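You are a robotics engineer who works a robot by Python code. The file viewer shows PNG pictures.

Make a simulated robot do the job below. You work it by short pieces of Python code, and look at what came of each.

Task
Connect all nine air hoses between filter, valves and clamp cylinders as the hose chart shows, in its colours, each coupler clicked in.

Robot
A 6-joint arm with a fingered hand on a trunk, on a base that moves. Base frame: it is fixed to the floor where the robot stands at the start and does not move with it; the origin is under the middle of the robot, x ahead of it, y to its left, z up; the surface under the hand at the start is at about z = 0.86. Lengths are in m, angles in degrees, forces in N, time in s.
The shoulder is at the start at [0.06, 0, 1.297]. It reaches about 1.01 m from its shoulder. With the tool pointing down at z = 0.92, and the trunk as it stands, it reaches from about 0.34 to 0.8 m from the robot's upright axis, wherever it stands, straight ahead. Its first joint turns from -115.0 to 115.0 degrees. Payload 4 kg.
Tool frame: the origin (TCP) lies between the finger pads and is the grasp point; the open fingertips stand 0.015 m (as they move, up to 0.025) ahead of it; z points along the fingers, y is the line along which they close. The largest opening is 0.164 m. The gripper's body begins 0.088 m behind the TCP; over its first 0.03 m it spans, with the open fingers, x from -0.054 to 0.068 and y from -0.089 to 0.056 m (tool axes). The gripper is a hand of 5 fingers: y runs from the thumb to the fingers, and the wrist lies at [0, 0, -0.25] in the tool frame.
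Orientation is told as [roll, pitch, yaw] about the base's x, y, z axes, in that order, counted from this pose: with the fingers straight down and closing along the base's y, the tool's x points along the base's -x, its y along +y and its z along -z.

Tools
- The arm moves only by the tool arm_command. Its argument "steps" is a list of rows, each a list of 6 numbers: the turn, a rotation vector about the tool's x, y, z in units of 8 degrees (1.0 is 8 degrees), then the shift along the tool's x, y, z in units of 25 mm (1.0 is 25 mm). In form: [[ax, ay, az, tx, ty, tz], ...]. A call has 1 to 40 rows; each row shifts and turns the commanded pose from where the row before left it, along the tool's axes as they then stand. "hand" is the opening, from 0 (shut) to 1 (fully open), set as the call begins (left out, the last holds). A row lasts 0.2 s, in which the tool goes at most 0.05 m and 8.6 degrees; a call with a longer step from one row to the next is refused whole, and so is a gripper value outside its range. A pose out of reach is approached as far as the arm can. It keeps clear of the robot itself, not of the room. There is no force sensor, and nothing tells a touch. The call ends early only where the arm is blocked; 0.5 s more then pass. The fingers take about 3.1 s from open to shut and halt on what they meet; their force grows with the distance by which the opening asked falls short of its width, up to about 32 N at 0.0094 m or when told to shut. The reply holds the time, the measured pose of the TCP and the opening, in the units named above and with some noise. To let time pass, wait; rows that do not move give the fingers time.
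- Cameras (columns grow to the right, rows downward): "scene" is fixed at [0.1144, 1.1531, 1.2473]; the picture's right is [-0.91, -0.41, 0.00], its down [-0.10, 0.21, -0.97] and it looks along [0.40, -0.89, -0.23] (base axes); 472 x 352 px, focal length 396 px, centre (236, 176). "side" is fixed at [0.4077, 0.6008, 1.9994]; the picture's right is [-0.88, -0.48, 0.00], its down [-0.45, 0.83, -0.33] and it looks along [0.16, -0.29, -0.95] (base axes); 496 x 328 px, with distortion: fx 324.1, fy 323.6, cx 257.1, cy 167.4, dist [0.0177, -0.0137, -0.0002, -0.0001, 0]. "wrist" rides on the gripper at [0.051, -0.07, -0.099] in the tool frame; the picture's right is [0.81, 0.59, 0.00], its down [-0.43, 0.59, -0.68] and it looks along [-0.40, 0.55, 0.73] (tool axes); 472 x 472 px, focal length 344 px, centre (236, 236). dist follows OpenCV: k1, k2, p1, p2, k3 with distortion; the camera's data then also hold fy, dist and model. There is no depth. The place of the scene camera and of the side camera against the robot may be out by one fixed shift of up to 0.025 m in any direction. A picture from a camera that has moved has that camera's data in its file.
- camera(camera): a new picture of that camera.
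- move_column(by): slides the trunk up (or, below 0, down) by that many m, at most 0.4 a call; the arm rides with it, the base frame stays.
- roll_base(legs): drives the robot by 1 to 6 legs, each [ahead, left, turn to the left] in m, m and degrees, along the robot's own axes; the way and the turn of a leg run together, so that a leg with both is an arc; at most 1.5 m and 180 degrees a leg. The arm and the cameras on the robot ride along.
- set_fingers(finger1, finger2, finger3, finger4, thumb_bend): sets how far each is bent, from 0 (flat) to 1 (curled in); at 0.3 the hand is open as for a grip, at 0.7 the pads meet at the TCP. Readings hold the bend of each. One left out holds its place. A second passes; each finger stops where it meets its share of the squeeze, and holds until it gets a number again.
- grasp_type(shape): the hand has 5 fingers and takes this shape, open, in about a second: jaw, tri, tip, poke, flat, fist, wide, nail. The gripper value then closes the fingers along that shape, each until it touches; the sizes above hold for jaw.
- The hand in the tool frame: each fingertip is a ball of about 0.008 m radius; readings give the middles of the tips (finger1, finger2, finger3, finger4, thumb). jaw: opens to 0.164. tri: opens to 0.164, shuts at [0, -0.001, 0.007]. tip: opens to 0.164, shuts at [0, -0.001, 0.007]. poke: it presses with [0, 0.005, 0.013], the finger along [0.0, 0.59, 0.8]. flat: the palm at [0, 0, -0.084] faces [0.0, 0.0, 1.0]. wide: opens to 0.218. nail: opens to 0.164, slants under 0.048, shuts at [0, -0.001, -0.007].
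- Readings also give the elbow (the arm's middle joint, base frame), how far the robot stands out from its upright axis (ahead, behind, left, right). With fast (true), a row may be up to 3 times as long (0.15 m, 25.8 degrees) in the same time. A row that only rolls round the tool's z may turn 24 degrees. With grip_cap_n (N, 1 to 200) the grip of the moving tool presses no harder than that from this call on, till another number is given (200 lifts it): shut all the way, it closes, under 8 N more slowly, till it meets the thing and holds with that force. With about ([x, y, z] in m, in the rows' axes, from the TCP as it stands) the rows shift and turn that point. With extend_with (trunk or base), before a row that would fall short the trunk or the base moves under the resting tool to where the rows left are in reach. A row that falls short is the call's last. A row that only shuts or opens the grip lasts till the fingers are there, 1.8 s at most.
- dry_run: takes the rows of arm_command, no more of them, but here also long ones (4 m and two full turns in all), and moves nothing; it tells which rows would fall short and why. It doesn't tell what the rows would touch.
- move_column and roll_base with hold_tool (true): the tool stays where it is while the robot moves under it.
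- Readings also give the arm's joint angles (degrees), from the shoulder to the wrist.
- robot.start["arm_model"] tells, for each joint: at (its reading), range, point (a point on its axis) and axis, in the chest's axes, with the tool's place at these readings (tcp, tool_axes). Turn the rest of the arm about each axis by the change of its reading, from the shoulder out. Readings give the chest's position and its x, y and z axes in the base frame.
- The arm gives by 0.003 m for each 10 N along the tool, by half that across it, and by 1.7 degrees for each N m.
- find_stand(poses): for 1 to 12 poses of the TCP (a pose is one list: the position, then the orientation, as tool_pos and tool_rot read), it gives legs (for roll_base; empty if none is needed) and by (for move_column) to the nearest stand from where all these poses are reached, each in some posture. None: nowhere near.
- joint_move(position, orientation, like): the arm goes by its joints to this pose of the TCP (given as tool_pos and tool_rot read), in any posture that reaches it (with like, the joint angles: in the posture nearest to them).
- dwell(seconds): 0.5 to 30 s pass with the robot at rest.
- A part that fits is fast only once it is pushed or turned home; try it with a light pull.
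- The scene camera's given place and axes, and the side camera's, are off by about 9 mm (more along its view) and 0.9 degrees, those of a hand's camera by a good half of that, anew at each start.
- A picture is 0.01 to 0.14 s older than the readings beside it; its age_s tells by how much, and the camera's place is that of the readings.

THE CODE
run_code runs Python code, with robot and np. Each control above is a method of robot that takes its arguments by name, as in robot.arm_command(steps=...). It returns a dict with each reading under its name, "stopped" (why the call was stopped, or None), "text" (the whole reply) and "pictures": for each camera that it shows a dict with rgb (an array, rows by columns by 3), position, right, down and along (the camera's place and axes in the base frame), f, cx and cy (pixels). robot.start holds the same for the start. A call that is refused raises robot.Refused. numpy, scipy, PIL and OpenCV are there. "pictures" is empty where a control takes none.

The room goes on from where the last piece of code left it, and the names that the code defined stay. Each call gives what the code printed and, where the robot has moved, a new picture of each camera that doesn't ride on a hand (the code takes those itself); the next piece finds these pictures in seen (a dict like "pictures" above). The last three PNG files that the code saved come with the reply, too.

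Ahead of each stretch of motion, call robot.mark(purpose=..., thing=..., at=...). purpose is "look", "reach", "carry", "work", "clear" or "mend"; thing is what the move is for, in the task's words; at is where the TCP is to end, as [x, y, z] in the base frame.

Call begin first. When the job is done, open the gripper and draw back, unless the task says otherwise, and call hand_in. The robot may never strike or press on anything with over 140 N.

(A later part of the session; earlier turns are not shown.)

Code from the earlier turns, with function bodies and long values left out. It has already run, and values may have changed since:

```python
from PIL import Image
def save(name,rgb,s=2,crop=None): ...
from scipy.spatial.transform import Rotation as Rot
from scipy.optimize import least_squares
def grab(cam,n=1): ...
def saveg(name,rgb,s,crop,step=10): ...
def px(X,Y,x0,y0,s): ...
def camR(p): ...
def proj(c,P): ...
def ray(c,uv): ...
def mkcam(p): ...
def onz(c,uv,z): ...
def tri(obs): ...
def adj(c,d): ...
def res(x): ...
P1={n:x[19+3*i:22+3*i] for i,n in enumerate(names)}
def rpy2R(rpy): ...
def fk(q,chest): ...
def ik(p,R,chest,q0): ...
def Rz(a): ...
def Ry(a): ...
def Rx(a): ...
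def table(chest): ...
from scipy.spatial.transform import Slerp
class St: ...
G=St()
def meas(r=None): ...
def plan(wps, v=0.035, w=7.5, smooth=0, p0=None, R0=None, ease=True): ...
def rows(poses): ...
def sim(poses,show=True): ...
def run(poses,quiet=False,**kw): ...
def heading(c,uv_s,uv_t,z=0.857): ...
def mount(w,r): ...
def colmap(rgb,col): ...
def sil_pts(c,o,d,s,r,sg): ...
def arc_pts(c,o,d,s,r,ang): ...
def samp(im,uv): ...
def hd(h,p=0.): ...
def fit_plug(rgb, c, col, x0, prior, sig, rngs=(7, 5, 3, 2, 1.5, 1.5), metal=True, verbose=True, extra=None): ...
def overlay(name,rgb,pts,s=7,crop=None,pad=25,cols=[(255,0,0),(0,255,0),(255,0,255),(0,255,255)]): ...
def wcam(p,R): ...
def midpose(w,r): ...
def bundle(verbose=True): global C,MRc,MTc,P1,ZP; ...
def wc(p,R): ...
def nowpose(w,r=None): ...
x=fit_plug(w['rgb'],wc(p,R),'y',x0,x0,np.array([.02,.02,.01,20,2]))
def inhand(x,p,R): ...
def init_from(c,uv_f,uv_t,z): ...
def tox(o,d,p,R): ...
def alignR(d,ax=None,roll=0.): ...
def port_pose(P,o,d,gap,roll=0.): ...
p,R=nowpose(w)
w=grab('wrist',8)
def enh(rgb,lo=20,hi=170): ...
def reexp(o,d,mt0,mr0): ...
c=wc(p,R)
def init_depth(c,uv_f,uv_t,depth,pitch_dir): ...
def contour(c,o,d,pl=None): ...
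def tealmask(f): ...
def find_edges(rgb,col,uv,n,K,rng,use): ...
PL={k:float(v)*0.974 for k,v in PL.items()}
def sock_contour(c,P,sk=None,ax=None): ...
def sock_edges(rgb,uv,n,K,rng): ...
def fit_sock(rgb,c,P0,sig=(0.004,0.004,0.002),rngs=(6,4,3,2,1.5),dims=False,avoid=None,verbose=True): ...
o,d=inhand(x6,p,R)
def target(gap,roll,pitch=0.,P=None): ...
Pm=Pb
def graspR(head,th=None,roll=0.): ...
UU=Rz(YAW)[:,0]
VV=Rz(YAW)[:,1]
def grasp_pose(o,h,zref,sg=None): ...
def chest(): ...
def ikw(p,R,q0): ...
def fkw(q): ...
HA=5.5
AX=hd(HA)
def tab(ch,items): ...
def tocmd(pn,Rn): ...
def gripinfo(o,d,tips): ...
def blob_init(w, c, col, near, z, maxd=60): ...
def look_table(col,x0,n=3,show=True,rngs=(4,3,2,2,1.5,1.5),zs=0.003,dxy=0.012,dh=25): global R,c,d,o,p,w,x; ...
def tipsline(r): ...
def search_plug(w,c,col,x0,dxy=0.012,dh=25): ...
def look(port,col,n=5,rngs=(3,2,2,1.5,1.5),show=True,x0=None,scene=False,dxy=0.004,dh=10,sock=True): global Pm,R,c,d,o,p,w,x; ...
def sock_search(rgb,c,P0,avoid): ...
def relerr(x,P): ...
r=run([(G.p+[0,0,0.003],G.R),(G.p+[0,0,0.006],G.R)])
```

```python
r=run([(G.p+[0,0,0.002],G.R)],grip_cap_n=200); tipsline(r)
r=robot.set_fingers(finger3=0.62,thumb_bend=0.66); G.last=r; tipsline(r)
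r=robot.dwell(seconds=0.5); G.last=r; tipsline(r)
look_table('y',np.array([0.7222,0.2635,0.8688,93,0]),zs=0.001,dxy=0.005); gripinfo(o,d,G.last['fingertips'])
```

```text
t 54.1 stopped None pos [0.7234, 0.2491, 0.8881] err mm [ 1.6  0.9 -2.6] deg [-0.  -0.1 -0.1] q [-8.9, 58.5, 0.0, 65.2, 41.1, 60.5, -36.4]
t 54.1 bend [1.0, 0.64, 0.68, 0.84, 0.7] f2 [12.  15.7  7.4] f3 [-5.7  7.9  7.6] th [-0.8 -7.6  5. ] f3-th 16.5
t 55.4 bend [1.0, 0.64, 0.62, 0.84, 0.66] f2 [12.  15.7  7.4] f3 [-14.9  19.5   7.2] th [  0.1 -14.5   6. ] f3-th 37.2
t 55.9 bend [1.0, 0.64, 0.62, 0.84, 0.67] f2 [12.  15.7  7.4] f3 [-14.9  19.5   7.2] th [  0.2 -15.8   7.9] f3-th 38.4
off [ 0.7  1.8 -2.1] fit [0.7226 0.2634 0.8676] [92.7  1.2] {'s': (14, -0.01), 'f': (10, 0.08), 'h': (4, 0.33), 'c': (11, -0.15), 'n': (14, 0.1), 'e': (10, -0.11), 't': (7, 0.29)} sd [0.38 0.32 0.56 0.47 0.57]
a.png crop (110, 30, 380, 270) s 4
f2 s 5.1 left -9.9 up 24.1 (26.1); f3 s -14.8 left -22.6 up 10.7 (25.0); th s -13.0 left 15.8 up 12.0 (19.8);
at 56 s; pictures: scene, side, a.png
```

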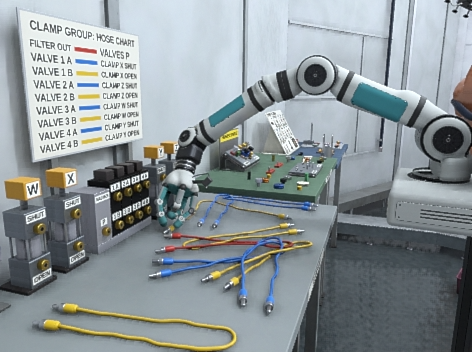

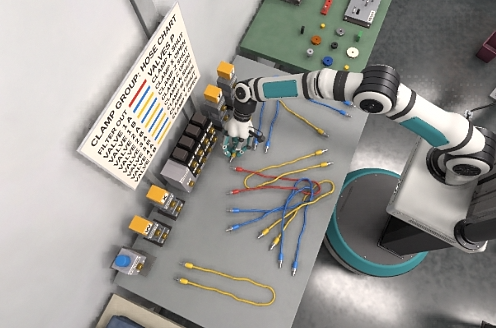

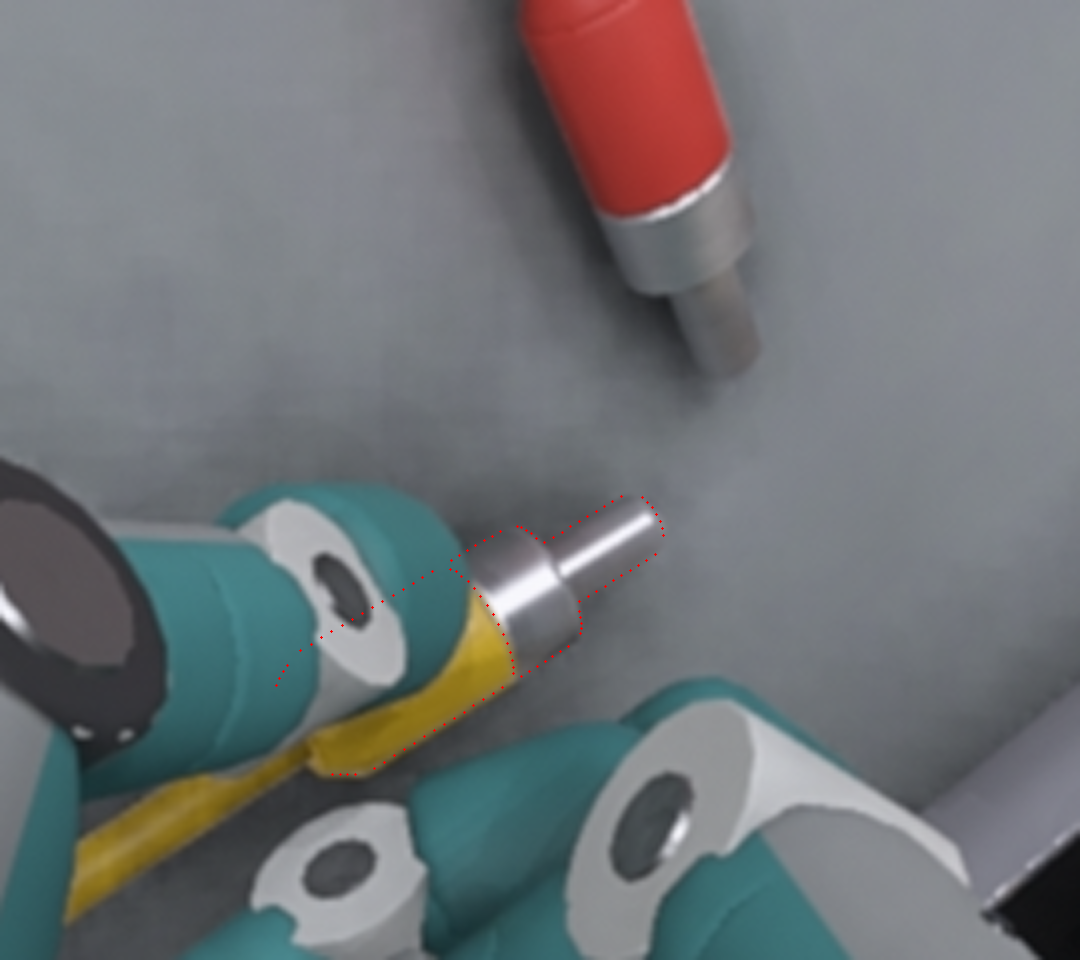

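```python
lf=np.cross([0,0,1.],hd(93))
pg=G.p+0.002*lf+[0,0,-0.0100]-0.001*hd(93)
r=run([(G.p+0.002*lf+[0,0,-0.004],G.R),(pg+[0,0,0.002],G.R),(pg,G.R)]); tipsline(r)
look_table('y',x,zs=0.001,dxy=0.005); gripinfo(o,d,G.last['fingertips']); im1=np.array(Image.open('a.png'))
r=robot.set_fingers(finger3=0.71); G.last=r; tipsline(r)
r=robot.dwell(seconds=0.5); G.last=r; tipsline(r)
look_table('y',x,zs=0.001,dxy=0.006); gripinfo(o,d,G.last['fingertips']); im2=np.array(Image.open('a.png'))
Image.fromarray(np.hstack([im1[350:,100:850],im2[350:,100:850]])).save('a.png')
```

```text
t 56.7 stopped None pos [0.7204, 0.2473, 0.8798] err mm [ 0.5  0.2 -0.9] deg [ 0.1 -0.2 -0.3] q [-8.8, 59.1, 0.0, 65.7, 41.5, 59.8, -37.2]
t 56.7 bend [1.0, 0.64, 0.62, 0.84, 0.67] f2 [12.  15.7  7.4] f3 [-14.9  19.5   7.2] th [  0.2 -15.8   7.9] f3-th 38.4
off [ 0.7  1.3 -0.4] fit [0.7241 0.2644 0.867 ] [93.8  2.5] {'s': (3, -0.14), 'f': (15, 0.02), 'h': (2, -0.18), 'c': (12, 0.1), 'n': (15, 0.08), 'e': (7, -0.03), 't': (7, -0.02)} sd [0.41 0.38 0.64 0.36 0.59]
a.png crop (110, 30, 380, 270) s 4
f2 s 2.7 left -6.3 up 16.4 (17.6); f3 s -17.7 left -18.7 up 3.4 (19.0); th s -15.2 left 19.6 up 4.7 (20.2); 
t 58.0 bend [1.0, 0.64, 0.71, 0.84, 0.7] f2 [12.  15.7  7.4] f3 [-1.1  5.1  5.1] th [  0.5 -19.6   6.2] f3-th 24.8
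t 58.5 bend [1.0, 0.64, 0.69, 0.84, 0.7] f2 [12.  15.7  7.4] f3 [-2.8  8.1  7.7] th [  0.  -16.    4.6] f3-th 24.5
off [ 0.7  1.3 -0.2] fit [0.7146 0.2635 0.8698] [111.3   5. ] {'s': (12, -0.07), 'f': (15, 0.05), 'h': (1, -0.5), 'c': (13, -0.5), 'n': (20, 0.23), 'e': (10, -0.1), 't': (7, -0.19)} sd [0.29 0.31 0.46 0.48 0.56]
a.png crop (110, 30, 380, 270) s 4
f2 s -1.3 left -16.2 up 13.7 (21.2); f3 s -14.2 left -9.6 up 5.3 (11.0); th s -12.9 left 14.8 up 5.6 (15.8);
at 59 s; pictures: scene, side, a.png
```

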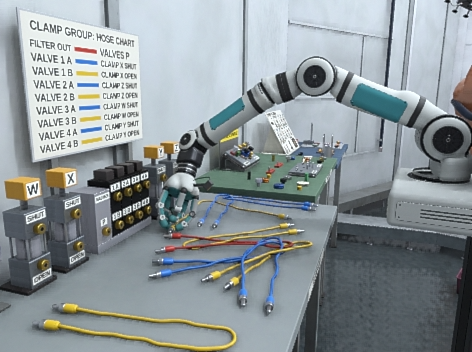

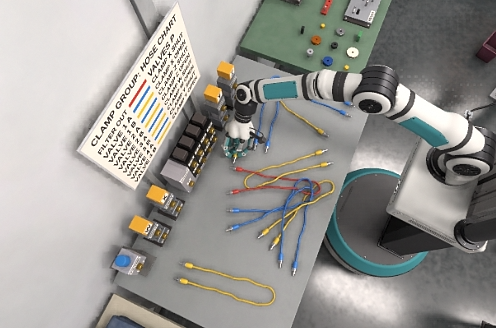

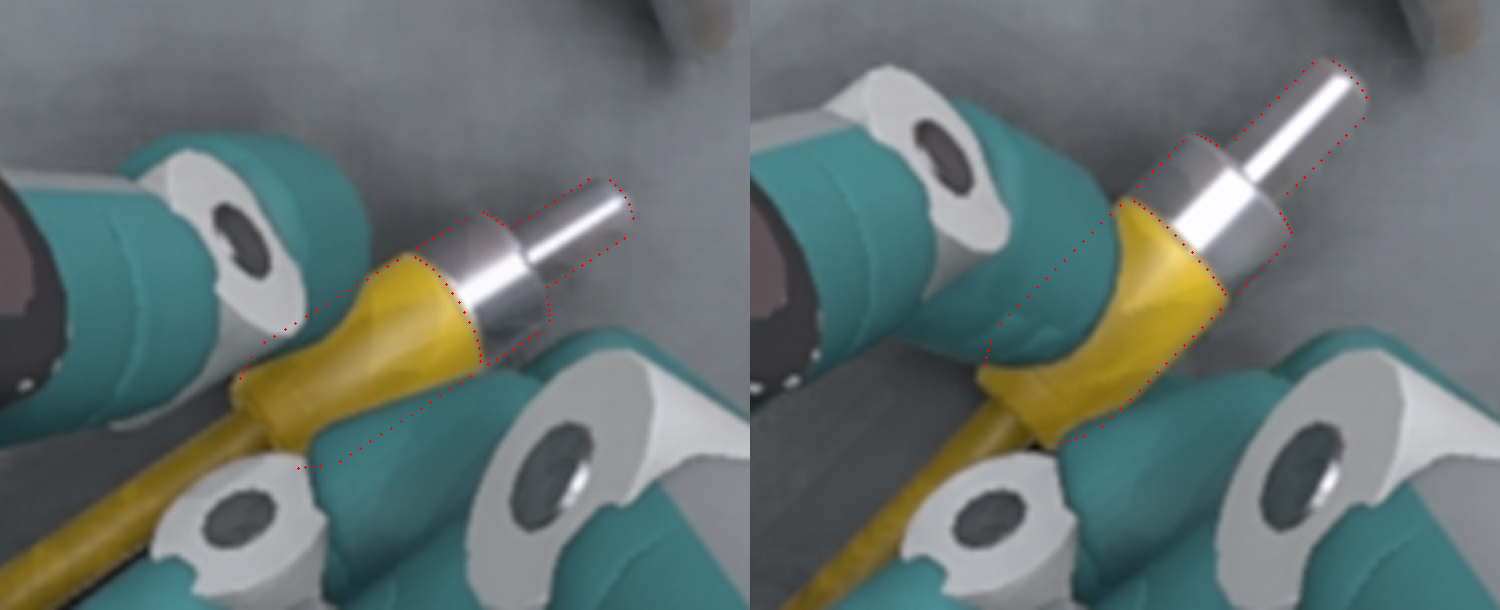

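```python
r=run([(G.p+[0,0,0.004],G.R),(G.p+[0,0,0.010],G.R)]); tipsline(r)
look(None,'y',dxy=0.008,dh=15); im1=np.array(Image.open('a.png'))
r=robot.dwell(seconds=1.0); G.last=r; tipsline(r)
look(None,'y',dxy=0.008,dh=15); im2=np.array(Image.open('a.png'))
Image.fromarray(np.hstack([im1[:,:800],im2[:,:800]])).save('a.png')
```

```text
t 59.3 stopped None pos [0.7211, 0.248, 0.8897] err mm [ 1.2  0.9 -1. ] deg [-0.  -0.2 -0.2] q [-8.8, 58.1, 0.0, 65.9, 41.2, 60.3, -36.7]
t 59.3 bend [1.0, 0.64, 0.69, 0.84, 0.7] f2 [12.  15.7  7.4] f3 [-4.1  9.2  6.5] th [  0.3 -14.5   4.9] f3-th 24.2
fit [0.7145 0.2629 0.8807] [110.9   4.2] {'s': (8, 0.08), 'f': (15, -0.03), 'h': (1, -0.05), 'c': (13, -0.27), 'n': (19, 0.28), 'e': (8, 0.09), 't': (7, -0.16)} sd [0.25 0.26 0.4  0.43 0.55]
inhand [ 8.1 -2.7 15.8] tilt 30.5 yaw 16.0
f2 s -0.8 left -16.8 up 12.0 (20.6); f3 s -15.3 left -11.4 up 3.9 (12.0); th s -12.1 left 12.6 up 3.7 (13.1); 
t 60.3 bend [1.0, 0.64, 0.68, 0.84, 0.7] f2 [12.  15.7  7.4] f3 [-5.3  9.2  7.9] th [  0.2 -13.2   3.8] f3-th 23.4
fit [0.7149 0.2622 0.8806] [107.8   2.8] {'s': (8, 0.01), 'f': (15, -0.01), 'h': (0, None), 'c': (14, -0.18), 'n': (20, 0.17), 'e': (8, 0.1), 't': (7, -0.09)} sd [0.38 0.38 0.58 0.56 0.61]
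inhand [ 7.4 -2.5 15.2] tilt 32.1 yaw 13.0
f2 s 0.6 left -16.5 up 12.0 (20.4); f3 s -14.2 left -12.2 up 1.7 (12.3); th s -12.5 left 11.0 up 4.3 (11.8);
at 60 s; pictures: scene, side, a.png
```

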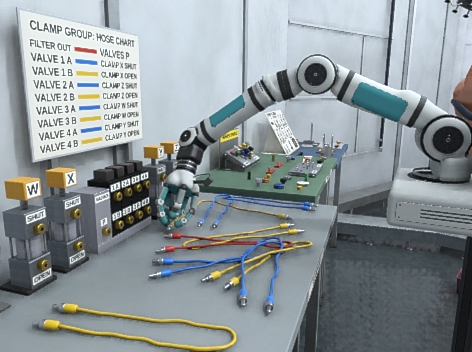

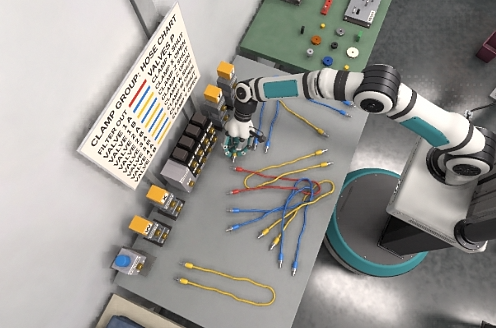

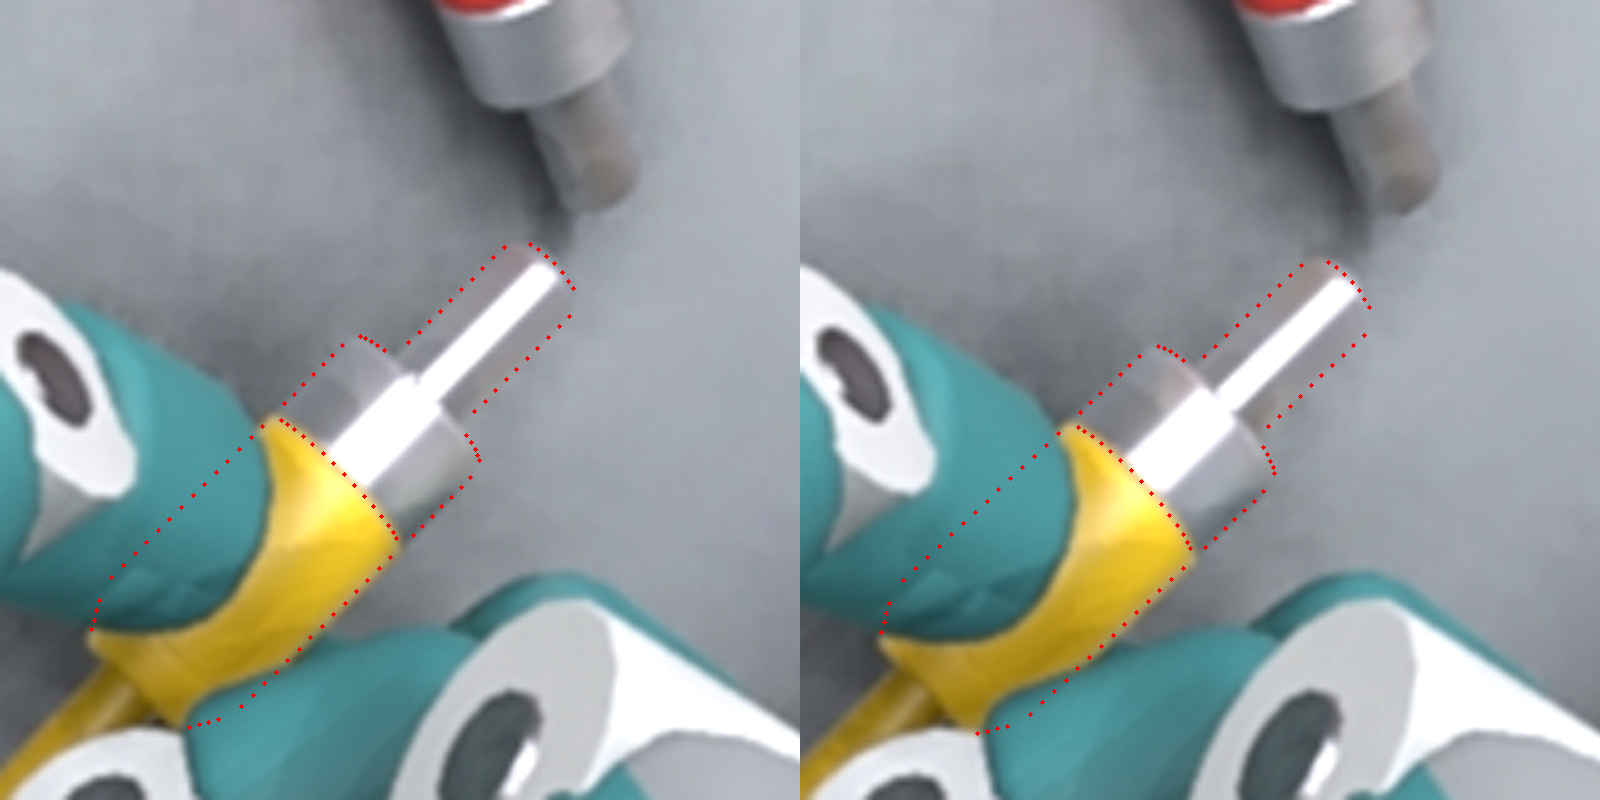

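```python
def alignR(d,ax=None,roll=0.):
    ax=AX if ax is None else ax
    d=d/np.linalg.norm(d); y=-VV; y=y-(y@d)*d; y/=np.linalg.norm(y); Bt=np.stack([d,y,np.cross(d,y)],1)
    l=np.cross([0,0,1.],ax); l/=np.linalg.norm(l); Bw=np.stack([ax,l,np.cross(ax,l)],1)@Rx(roll)
    return Bw@Bt.T
def target(gap,roll=0.,pitch=0.,P=None,yaw=0.):
    P=Pm if P is None else P
    Rn=alignR(d,hd(HA+yaw,pitch),roll); pn=P-AX*gap-Rn@(o+d*PL['s_tip'])
    return tocmd(pn,Rn)
robot.mark(purpose='carry',thing='yellow hose coupler to valve 4B',at=[0.765,0.243,0.92])
pn,Rn=target(0.016,P=P1['B4'])
Rm=Slerp([0,1],Rot.from_matrix([G.R,Rn]))(0.8).as_matrix()
ps=plan([(pn-AX*0.012+[0,0,-0.003],Rm),(pn,Rn)],v=0.02,smooth=1.5); sim(ps); r=run(ps); tipsline(r)
look('B4','y',dxy=0.006,dh=25,scene=True)
```

```text
rows 16 min [-25.  40.   0.  67. -39.  13. -35.] max [ -9.  57.   0.  95.  50.  59. 136.] end [-25.  44.   0.  87. -39.  27. 136.] err 0.0 maxstep 28.1
t 63.9 stopped None pos [0.7428, 0.2391, 0.9209] err mm [0.9 2.2 0.2] deg [ 0.2 -0.1 -0.1] q [-24.7, 43.4, 0.0, 87.0, -38.8, 26.6, 135.7]
t 63.9 bend [1.0, 0.64, 0.67, 0.84, 0.69] f2 [12.  15.7  7.4] f3 [-5.7 10.5  7.8] th [ -0.3 -12.2   3.1] f3-th 23.8
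fit [0.7571 0.2402 0.9095] [10.3  3.6] {'s': (9, -0.01), 'f': (15, 0.03), 'h': (0, None), 'c': (14, 0.03), 'n': (20, -0.08), 'e': (9, -0.1), 't': (7, 0.06)} sd [0.26 0.41 0.56 0.59 0.69]
inhand [ 6.7 -1.  16.8] tilt 28.5 yaw 17.6
f2 s -0.0 left -15.0 up 13.2 (19.9); f3 s -15.5 left -10.6 up 4.0 (11.4); th s -12.1 left 12.7 up 7.3 (14.7); 
sock [0.7961 0.2458 0.9096] d [-0.  -0.1 -0.3] {'o': (10, 0.09), 'r': (14, -0.01), 'd': (24, 0.03)} sd [0.27 0.28 0.42]
  vs map [-0.3  0.5 -0.3]
tip-sock along,left,up mm [-15.6   0.1   1.4] yaw 4.8 pitch 3.6
at 64 s; pictures: scene, side, a.png
```

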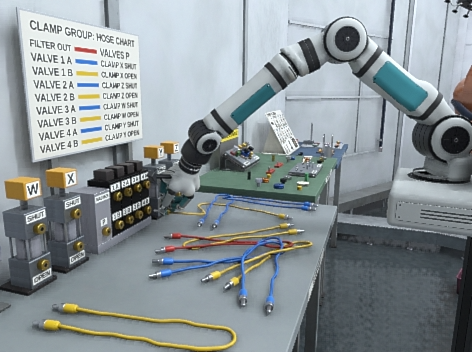

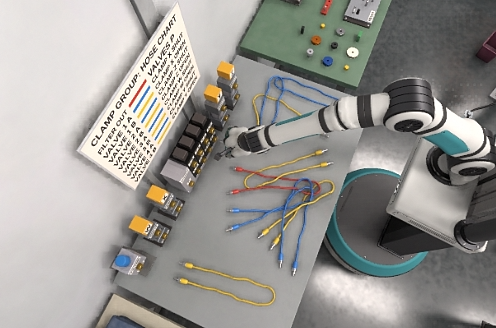

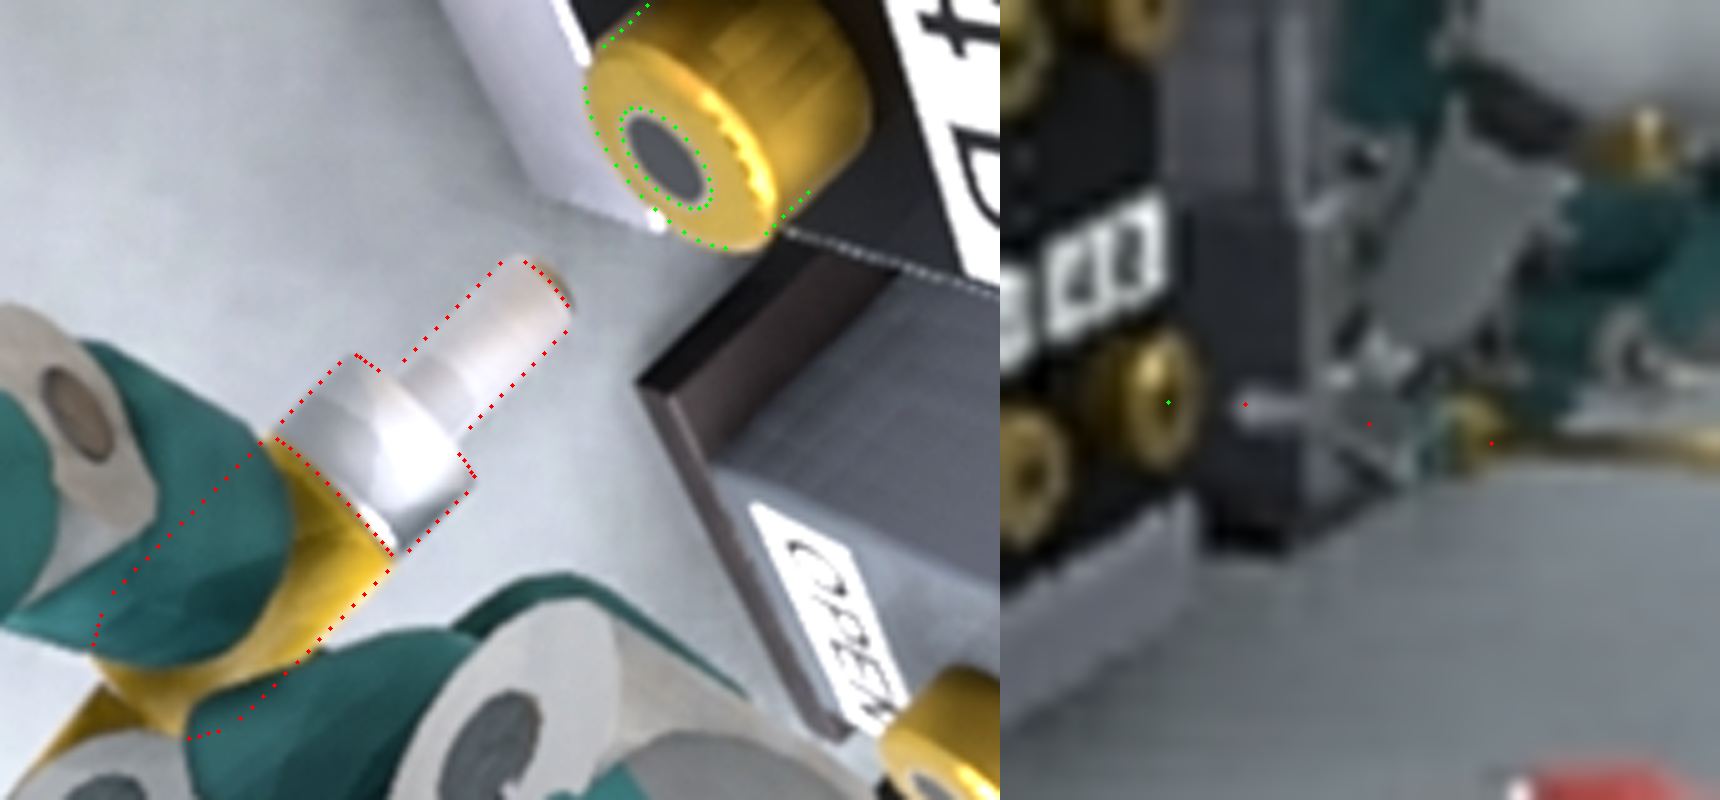

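```python
pn,Rn=target(0.002,pitch=0.5)
ps=plan([(pn,Rn)],v=0.006,w=3); sim(ps); r=run(ps); tipsline(r)
look('B4','y',dxy=0.003,dh=7.5,scene=True)
```

```text
rows 3 min [-25.  45.   0.  79. -36.  29. 132.] max [-25.  47.   0.  84. -31.  34. 134.] end [-25.  47.   0.  79. -31.  34. 132.] err 0.0 maxstep 3.1
t 64.9 stopped None pos [0.7556, 0.2406, 0.9199] err mm [-0.  -0.5 -1.4] deg [ 0.   0.1 -0.1] q [-24.7, 47.1, 0.0, 79.1, -31.3, 34.0, 132.1]
t 64.9 bend [1.0, 0.64, 0.67, 0.84, 0.7] f2 [12.  15.7  7.4] f3 [-5.7 10.5  7.8] th [ -0.1 -12.5   2.5] f3-th 24.3
fit [0.7694 0.2417 0.9084] [5.3 0.8] {'s': (9, 0.01), 'f': (15, 0.0), 'h': (0, None), 'c': (14, 0.11), 'n': (19, -0.29), 'e': (8, -0.4), 't': (7, 0.06)} sd [0.2  0.45 0.6  0.62 0.74]
inhand [ 6.8 -1.2 16.5] tilt 28.0 yaw 17.4
f2 s 0.1 left -15.2 up 12.8 (19.9); f3 s -15.4 left -10.9 up 3.8 (11.6); th s -12.2 left 12.8 up 7.6 (14.9); 
sock [0.7962 0.2441 0.9092] d [ 0.1 -0.4 -0.7] {'o': (11, -0.05), 'r': (8, 0.01), 'd': (15, -0.21)} sd [0.17 0.28 0.4 ]
  vs map [-0.2 -1.2 -0.7]
tip-sock along,left,up mm [-2.9  0.1 -0.4] yaw -0.2 pitch 0.8
at 65 s; pictures: scene, side, a.png
```

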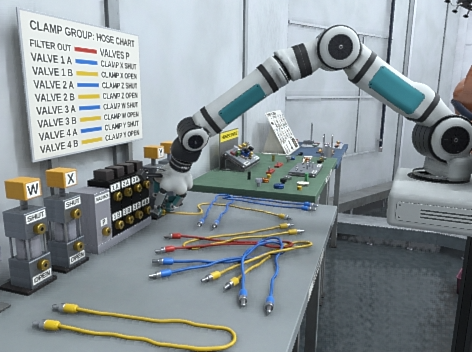

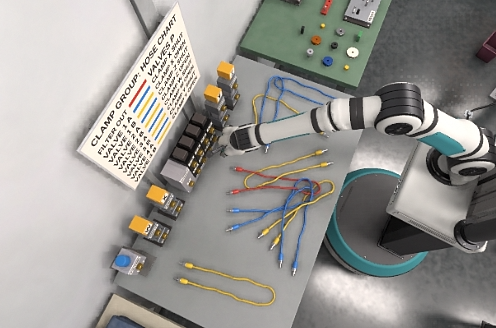

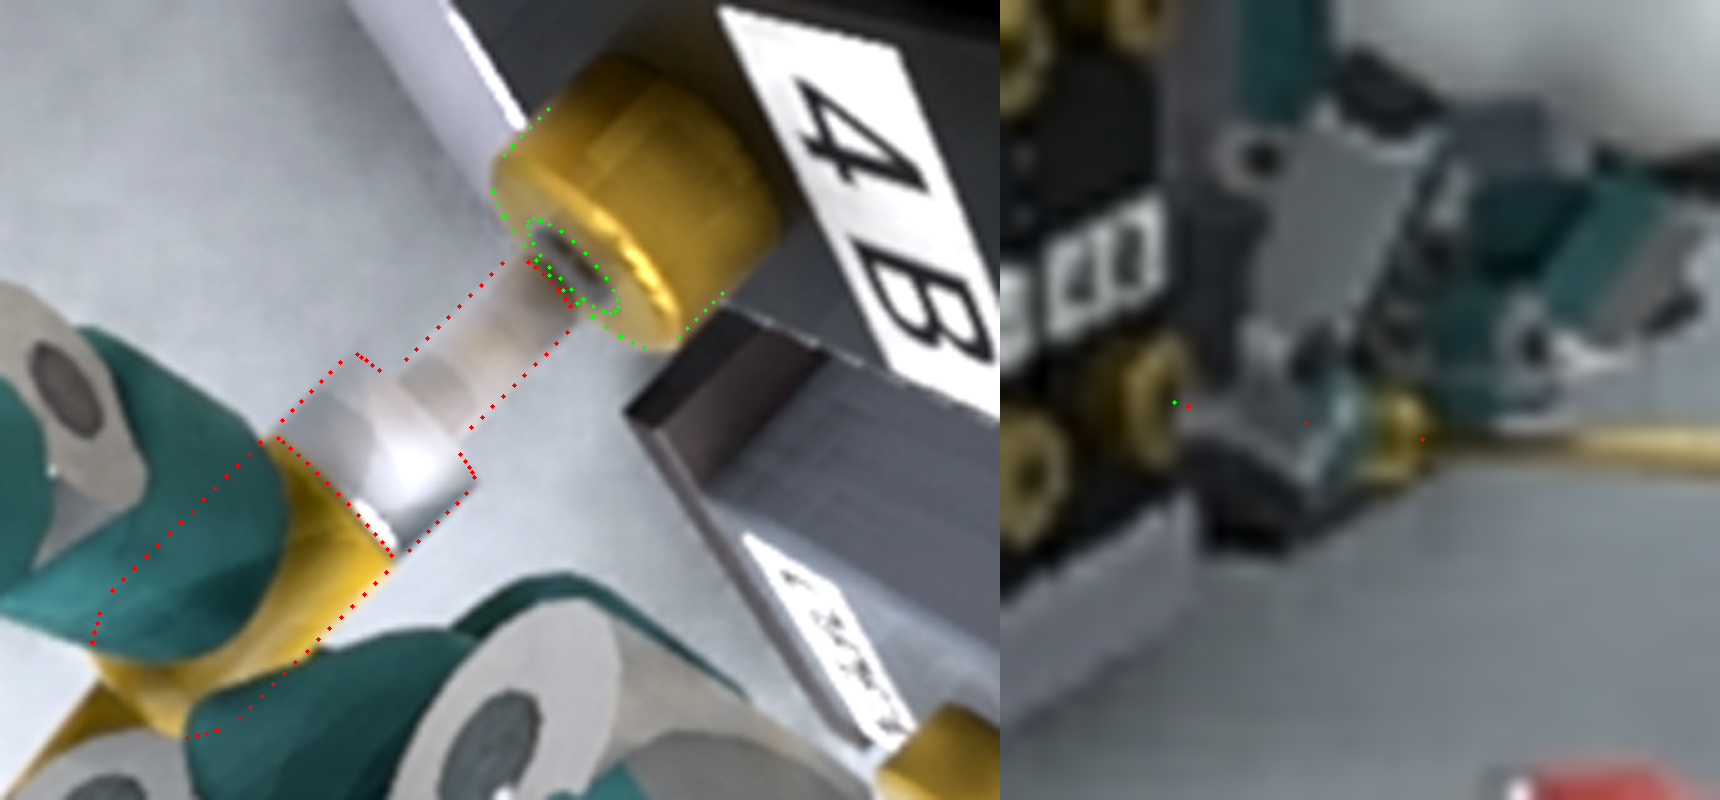

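```python
robot.mark(purpose='work',thing='yellow hose coupler into valve 4B',at=[float(v) for v in G.p+AX*0.018])
r=run(plan([(G.p+AX*0.012+[0,0,0.0003],G.R)],v=0.004)); tipsline(r)
look('B4','y',dxy=0.004,dh=7.5,scene=True)
```

```text
t 66.1 stopped None pos [0.766, 0.2427, 0.919] err mm [-1.6  0.5 -2.6] deg [-0.1  0.2 -0.1] q [-24.4, 48.8, 0.0, 76.0, -30.0, 35.2, 130.3]
t 66.1 bend [1.0, 0.64, 0.67, 0.84, 0.69] f2 [12.  15.7  7.4] f3 [-5.7 10.5  7.8] th [ -0.4 -11.8   3. ] f3-th 23.4
fit [0.7793 0.2421 0.9064] [4.9 4.4] {'s': (8, -0.43), 'f': (13, 0.07), 'h': (2, 0.17), 'c': (14, 0.06), 'n': (15, 0.18), 'e': (6, -0.8), 't': (7, 0.15)} sd [0.16 0.41 0.51 0.65 0.67]
inhand [ 5.6 -0.1 17.8] tilt 24.1 yaw 17.0
f2 s 1.7 left -14.1 up 14.0 (19.9); f3 s -14.4 left -9.8 up 6.1 (11.5); th s -11.2 left 13.2 up 9.7 (16.4); 
sock [0.796  0.2445 0.9085] d [-0.6 -1.1 -1.4] {'o': (12, -0.01), 'r': (6, 0.01), 'd': (0, None)} sd [0.13 0.28 0.4 ]
  vs map [-0.4 -0.8 -1.4]
tip-sock along,left,up mm [ 7.  -1.  -0.2] yaw -0.6 pitch 4.4
at 66 s; pictures: scene, side, a.png
```

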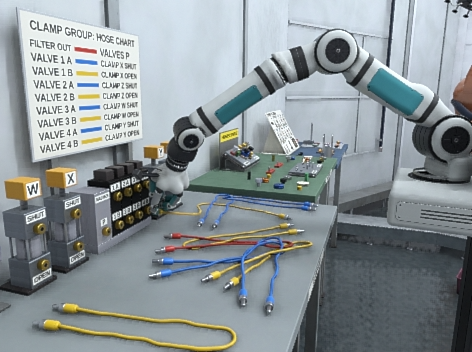

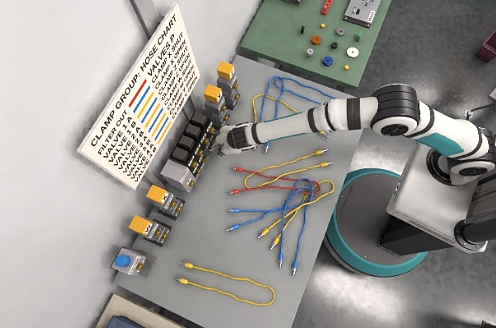

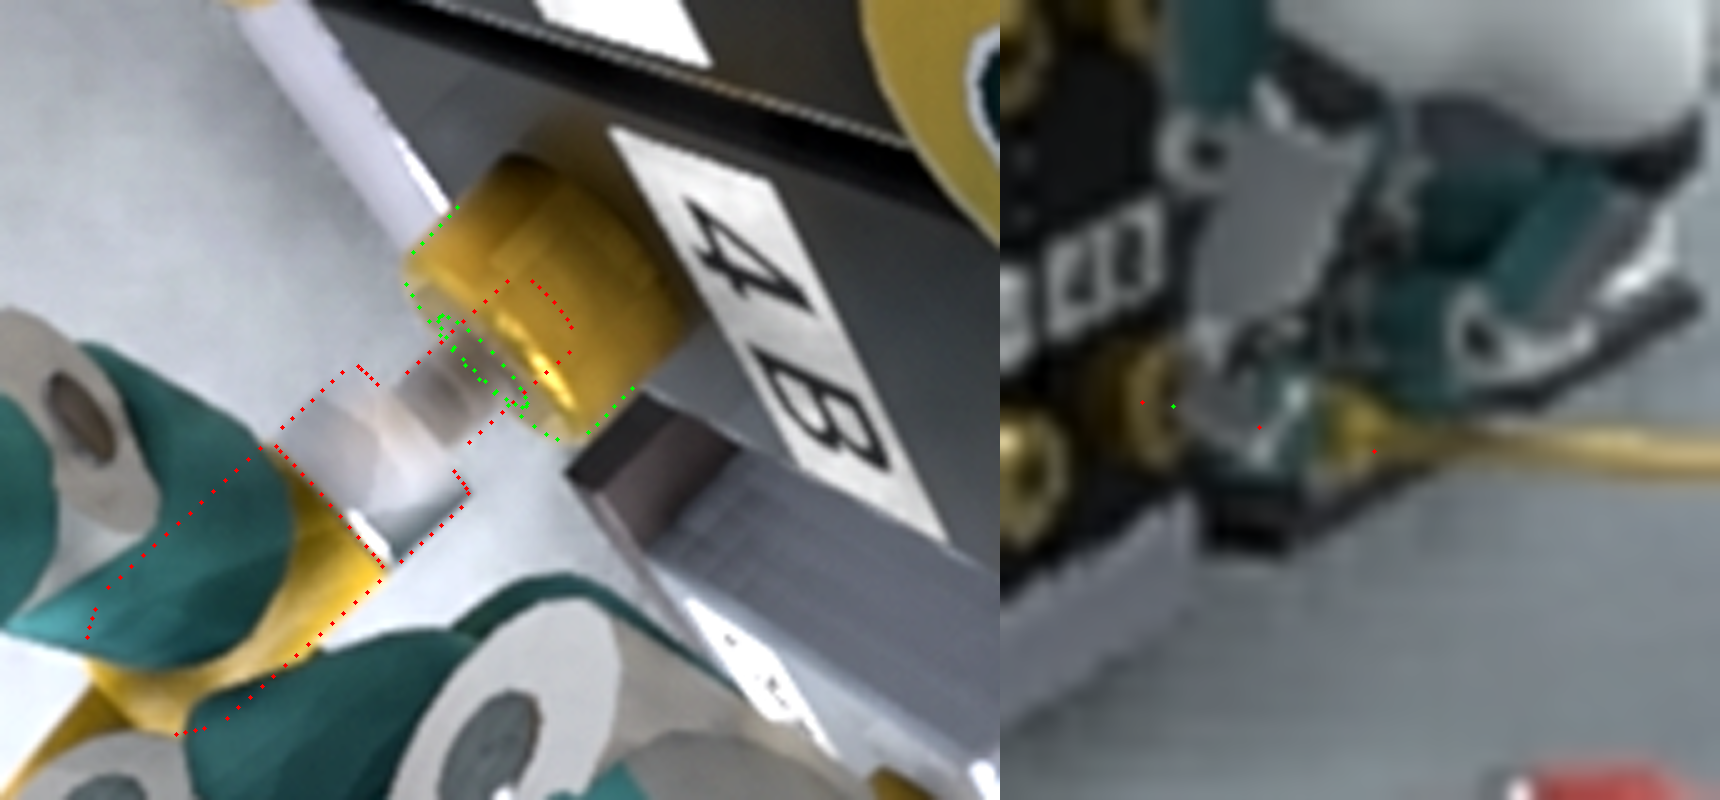

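```python
r=run(plan([(G.p+AX*0.011,G.R)],v=0.004)); tipsline(r)
def seat(port,col,n=5,fixed_axis=False):
    # coupler in the socket: fit sleeve and collar only
    global w,p,R,c,x,o,d,Pm
    w=grab('wrist',n); p,R=nowpose(w); c=wc(p,R)
    x0=tox(o,d,p,R); uv,_,K=contour(c,x0[:3],hd(*x0[3:])); av=uv[np.isin(K,list('cfe'))]
    P0_=sock_search(w['rgb'],c,P1[port],av); Pm=fit_sock(w['rgb'],c,P0_,rngs=(3,2,2,1.5),avoid=av,sig=(0.004,0.004,0.001),verbose=False)
    best=None
    for s in np.arange(-0.024,-0.0075,0.002):
        xs_=np.r_[Pm+s*AX,HA,0.]; uv,n_,K=contour(c,xs_[:3],AX); m=np.clip(colmap(w['rgb'],col)/30,0,1)*(1-tealmask(w['rgb'].astype(np.float32))*(col!='y')); i=K=='f'
        sc_=sum((samp(m,uv[i]-k*n_[i])-samp(m,uv[i]+k*n_[i])).sum() for k in (2,3.5,5))
        if best is None or sc_>best[0]: best=(sc_,xs_)
    x=best[1]; x0=x.copy(); sc=np.array([1e-3,1e-3,1e-3,1,1])
    for rng in (4,3,2,1.5):
        uv,n_,K=contour(c,x[:3],hd(*x[3:])); pts,W=find_edges(w['rgb'],col,uv,n_,K,rng,'sfh' if rng>2 else 'sfhc')
        def f(y):
            y=y*sc; u,nn,_=contour(c,y[:3],hd(*y[3:])); e=((u-pts)*nn).sum(1)*W/0.4; e=e/np.sqrt(np.sqrt(1+(e/2)**2))
            v=Rz(HA).T@(y[:3]+PL['s_tip']*hd(*y[3:])-Pm)
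            return np.r_[e,v[1:]/0.0007,(y[3]-HA)/2,y[4]/2,(y[:3]-x0[:3])@AX/0.01]
        x=least_squares(f,x/sc).x*sc
    o,d=inhand(x,p,R); gap=(Pm-x[:3])@AX-PL['s_col']
    print('SEAT',port,'collar gap %.1f mm'%(gap*1e3),'yaw %.1f pitch %.1f'%(x[3]-HA,x[4]),'sock in tool',(R.T@(Pm-p)*1e3).round(1),'plug in tool',(o*1e3).round(1),'n',int((W>0.2).sum())); gripinfo(o,d,G.last['fingertips'])
    uv,_,K=contour(c,x[:3],hd(*x[3:])); hi=max(140,np.percentile(w['rgb'][80:240,180:360],97)); u=proj(c,Pm)[0].astype(int)
    im=overlay(None,enh(w['rgb'],5,hi),[uv[~np.isin(K,list('nt'))],sock_contour(c,Pm)[0][:26]],s=5,crop=(max(0,u[0]-80),max(0,u[1]-55),max(0,u[0]-80)+140,max(0,u[1]-55)+130))
    Image.fromarray(im).save('a.png'); return gap,im
gap,im=seat('B4','y')
```

```text
t 67.2 stopped None pos [0.7772, 0.2424, 0.9199] err mm [-1.3 -0.9 -1.7] deg [-0.1  0.4 -0. ] q [-24.1, 50.5, 0.0, 72.9, -28.9, 36.5, 128.6]
t 67.2 bend [1.0, 0.64, 0.68, 0.84, 0.7] f2 [12.  15.7  7.4] f3 [-5.5  9.6  7.9] th [ -0.5 -14.8   2.4] f3-th 25.5
SEAT B4 collar gap 6.5 mm yaw -0.1 pitch 2.7 sock in tool [12.1 -2.5 17.7] plug in tool [-2.3 -2.4 11.9] n 23
f2 s 10.8 left -16.8 up 12.4 (20.9); f3 s -4.8 left -11.5 up 3.9 (12.1); th s -2.0 left 13.6 up 7.7 (15.6);
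at 67 s; pictures: scene, side, a.png
```

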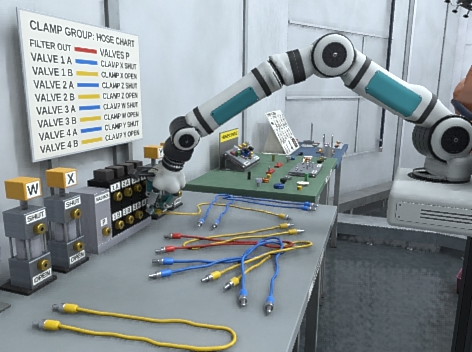

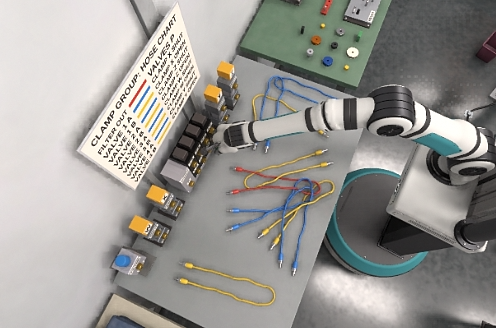

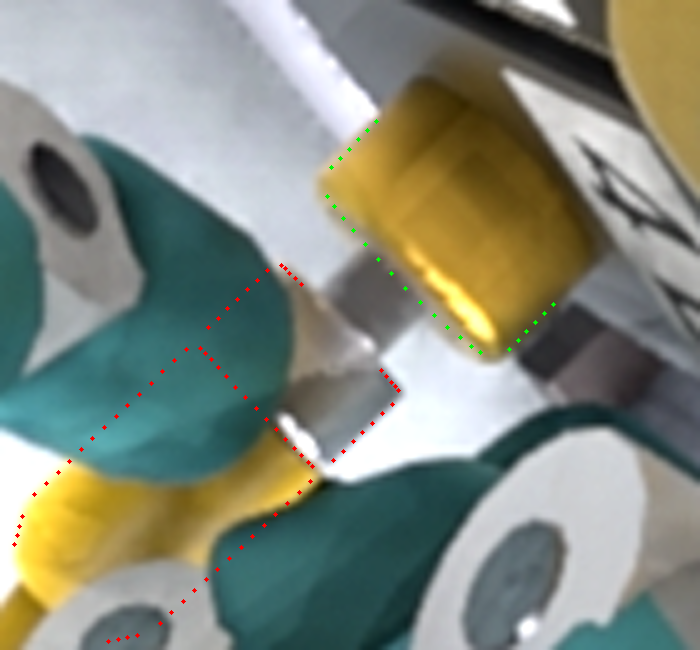

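```python
r=robot.set_fingers(finger3=0.635,thumb_bend=0.635); G.last=r; tipsline(r)
p1=G.p-AX*0.029+[0,0,-0.004]
oW=(p+R@o,R@d)
r=run(plan([(p1,G.R)],v=0.008,smooth=1)); tipsline(r)
w=grab('wrist',1); p,R=nowpose(w); o,d=R.T@(oW[0]-p),R.T@oW[1]
gap,im=seat('B4','y')
save('w.png',enh(w['rgb']),2)
```

```text
t 68.5 bend [1.0, 0.64, 0.63, 0.84, 0.63] f2 [12.  15.7  7.4] f3 [-12.9  17.3   7.4] th [  0.7 -23.    6.1] f3-th 42.6
t 69.7 stopped None pos [0.7497, 0.2392, 0.9172] err mm [ 0.  -1.3 -0.4] deg [-0.1 -0.  -0.1] q [-24.9, 46.6, 0.0, 80.6, -32.3, 33.2, 133.4]
t 69.7 bend [1.0, 0.64, 0.63, 0.84, 0.63] f2 [12.  15.7  7.4] f3 [-12.9  17.3   7.4] th [  0.7 -23.    6.1] f3-th 42.6
SEAT B4 collar gap 5.8 mm yaw 1.8 pitch 2.3 sock in tool [37.8 -1.5 28.1] plug in tool [24.2 -0.8 22.1] n 63
f2 s -18.1 left -14.2 up 10.2 (17.5); f3 s -40.8 left -16.0 up -0.1 (16.0); th s -26.8 left 24.1 up 1.3 (24.2);
at 70 s; pictures: scene, side, a.png, w.png
```

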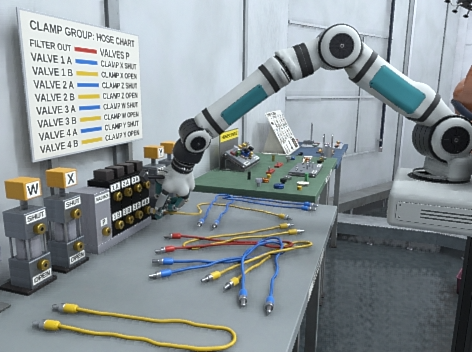

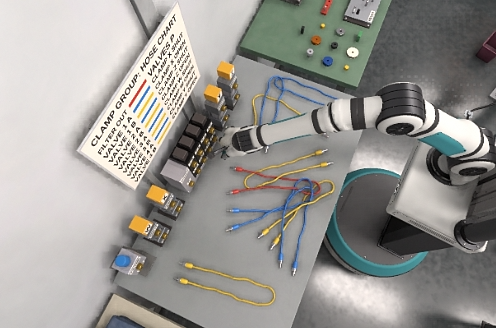

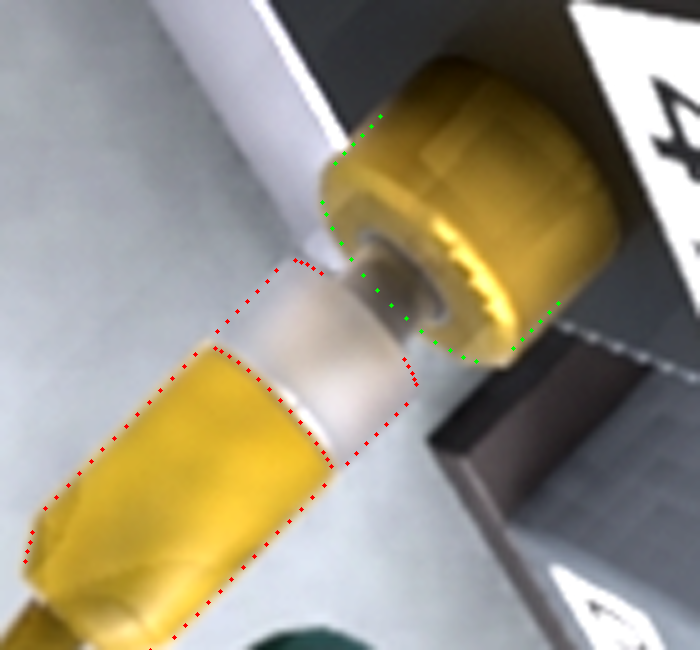

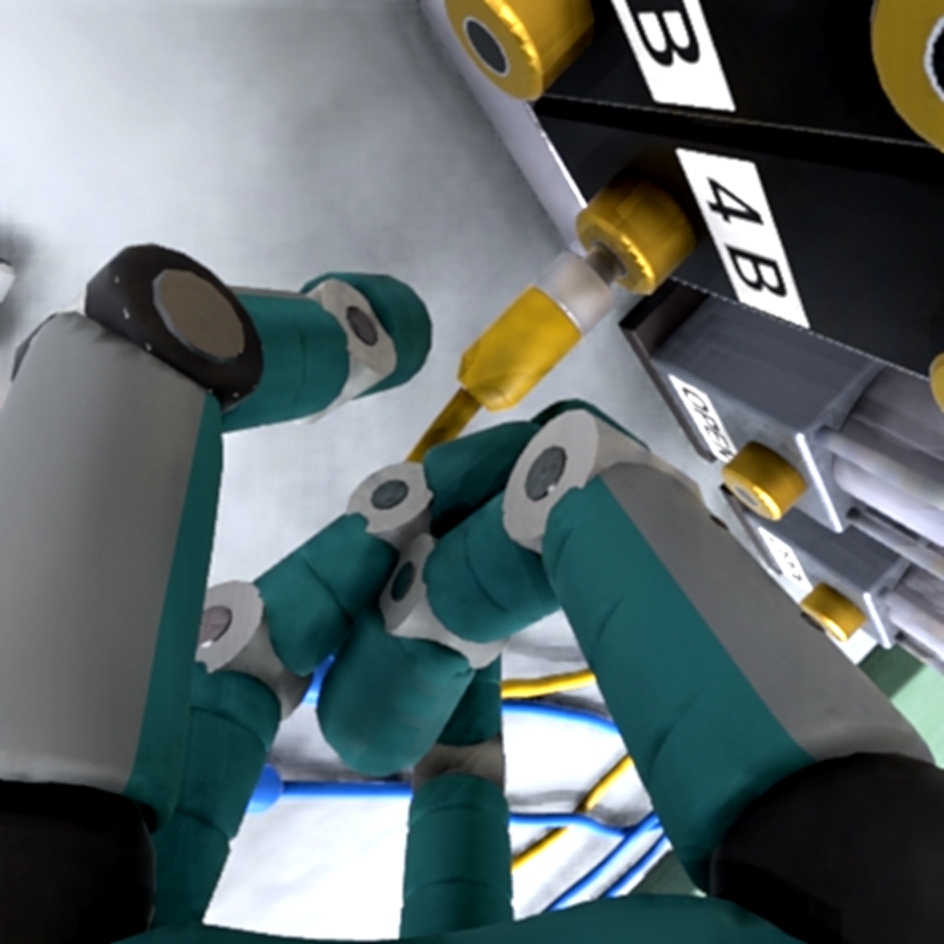

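```python
def push_pose(P,gap,sb=-0.0335,th=30.):
    Rn=graspR(HA,th); ref=-0.0025*UU+np.array([0,0,0.007])
    pn=P+AX*(sb-PL['s_col']-gap)-Rn@ref
    return tocmd(pn,Rn)
pn,Rn=push_pose(Pm,gap)
oW=(p+R@o,R@d)
ps=plan([(pn,Rn)],v=0.008,w=6,smooth=1); sim(ps); r=run(ps); tipsline(r)
r=robot.set_fingers(finger3=0.71,thumb_bend=0.71); G.last=r; tipsline(r)
r=run([(G.p+AX*0.002,G.R)]); tipsline(r)
def reproj():
    global p,R,o,d
    ww=grab('wrist',1); p,R=nowpose(ww); o,d=R.T@(oW[0]-p),R.T@oW[1]
reproj(); gap,im1=seat('B4','y')
r=run(plan([(G.p+AX*0.009,G.R)],v=0.003)); tipsline(r)
reproj(); gap,im2=seat('B4','y')
Image.fromarray(np.hstack([im1,im2])).save('a.png')
```

```text
rows 4 min [-25.  44.   0.  81. -31.  22. 107.] max [-22.  46.   0.  86. -22.  31. 130.] end [-22.  44.   0.  86. -22.  22. 107.] err 0.0 maxstep 9.6
t 71.0 stopped None pos [0.7472, 0.2396, 0.917] err mm [ 0.6  0.4 -0.5] deg [ 0. -0. -0.] q [-21.9, 43.5, 0.0, 86.6, -21.6, 22.4, 106.4]
t 71.0 bend [1.0, 0.64, 0.63, 0.84, 0.63] f2 [12.  15.7  7.4] f3 [-12.9  17.3   7.4] th [  0.7 -23.    6.1] f3-th 42.6
t 72.0 bend [1.0, 0.64, 0.68, 0.84, 0.7] f2 [12.  15.7  7.4] f3 [-6.8  7.3  6.5] th [ -0.4 -10.5   7.1] f3-th 18.9
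t 72.6 stopped None pos [0.7491, 0.2388, 0.9159] err mm [ 0.5 -0.6 -1.6] deg [-0.1  0.1 -0.2] q [-21.9, 43.7, 0.0, 86.3, -21.4, 22.5, 106.3]
t 72.6 bend [1.0, 0.64, 0.68, 0.84, 0.7] f2 [12.  15.7  7.4] f3 [-6.8  7.3  6.5] th [ -0.4 -10.5   7.1] f3-th 18.9
SEAT B4 collar gap 5.7 mm yaw 3.0 pitch 1.0 sock in tool [36.9 12.7 30.9] plug in tool [24.1  9.2 24.1] n 61
f2 s -16.9 left -9.1 up 10.1 (13.5); f3 s -35.1 left -5.9 up 1.0 (6.0); th s -33.4 left 12.9 up 0.8 (12.9); 
t 74.2 stopped None pos [0.7541, 0.24, 0.9144] err mm [-3.5 -0.3 -3.1] deg [-0.1  0.5 -0.1] q [-21.7, 44.8, 0.0, 84.4, -20.2, 23.6, 105.0]
t 74.2 bend [1.0, 0.64, 0.68, 0.84, 0.7] f2 [11.9 17.   6.9] f3 [-6.9  8.6  7.6] th [ 0.  -9.8  5.9] f3-th 19.7
SEAT B4 collar gap 4.5 mm yaw 4.0 pitch 1.7 sock in tool [32.8 10.9 26.3] plug in tool [20.7  8.2 20.6] n 51
f2 s -12.1 left -10.2 up 9.5 (13.9); f3 s -29.7 left -6.8 up -0.7 (6.9); th s -28.3 left 12.7 up 1.2 (12.8);
at 74 s; pictures: scene, side, a.png
```

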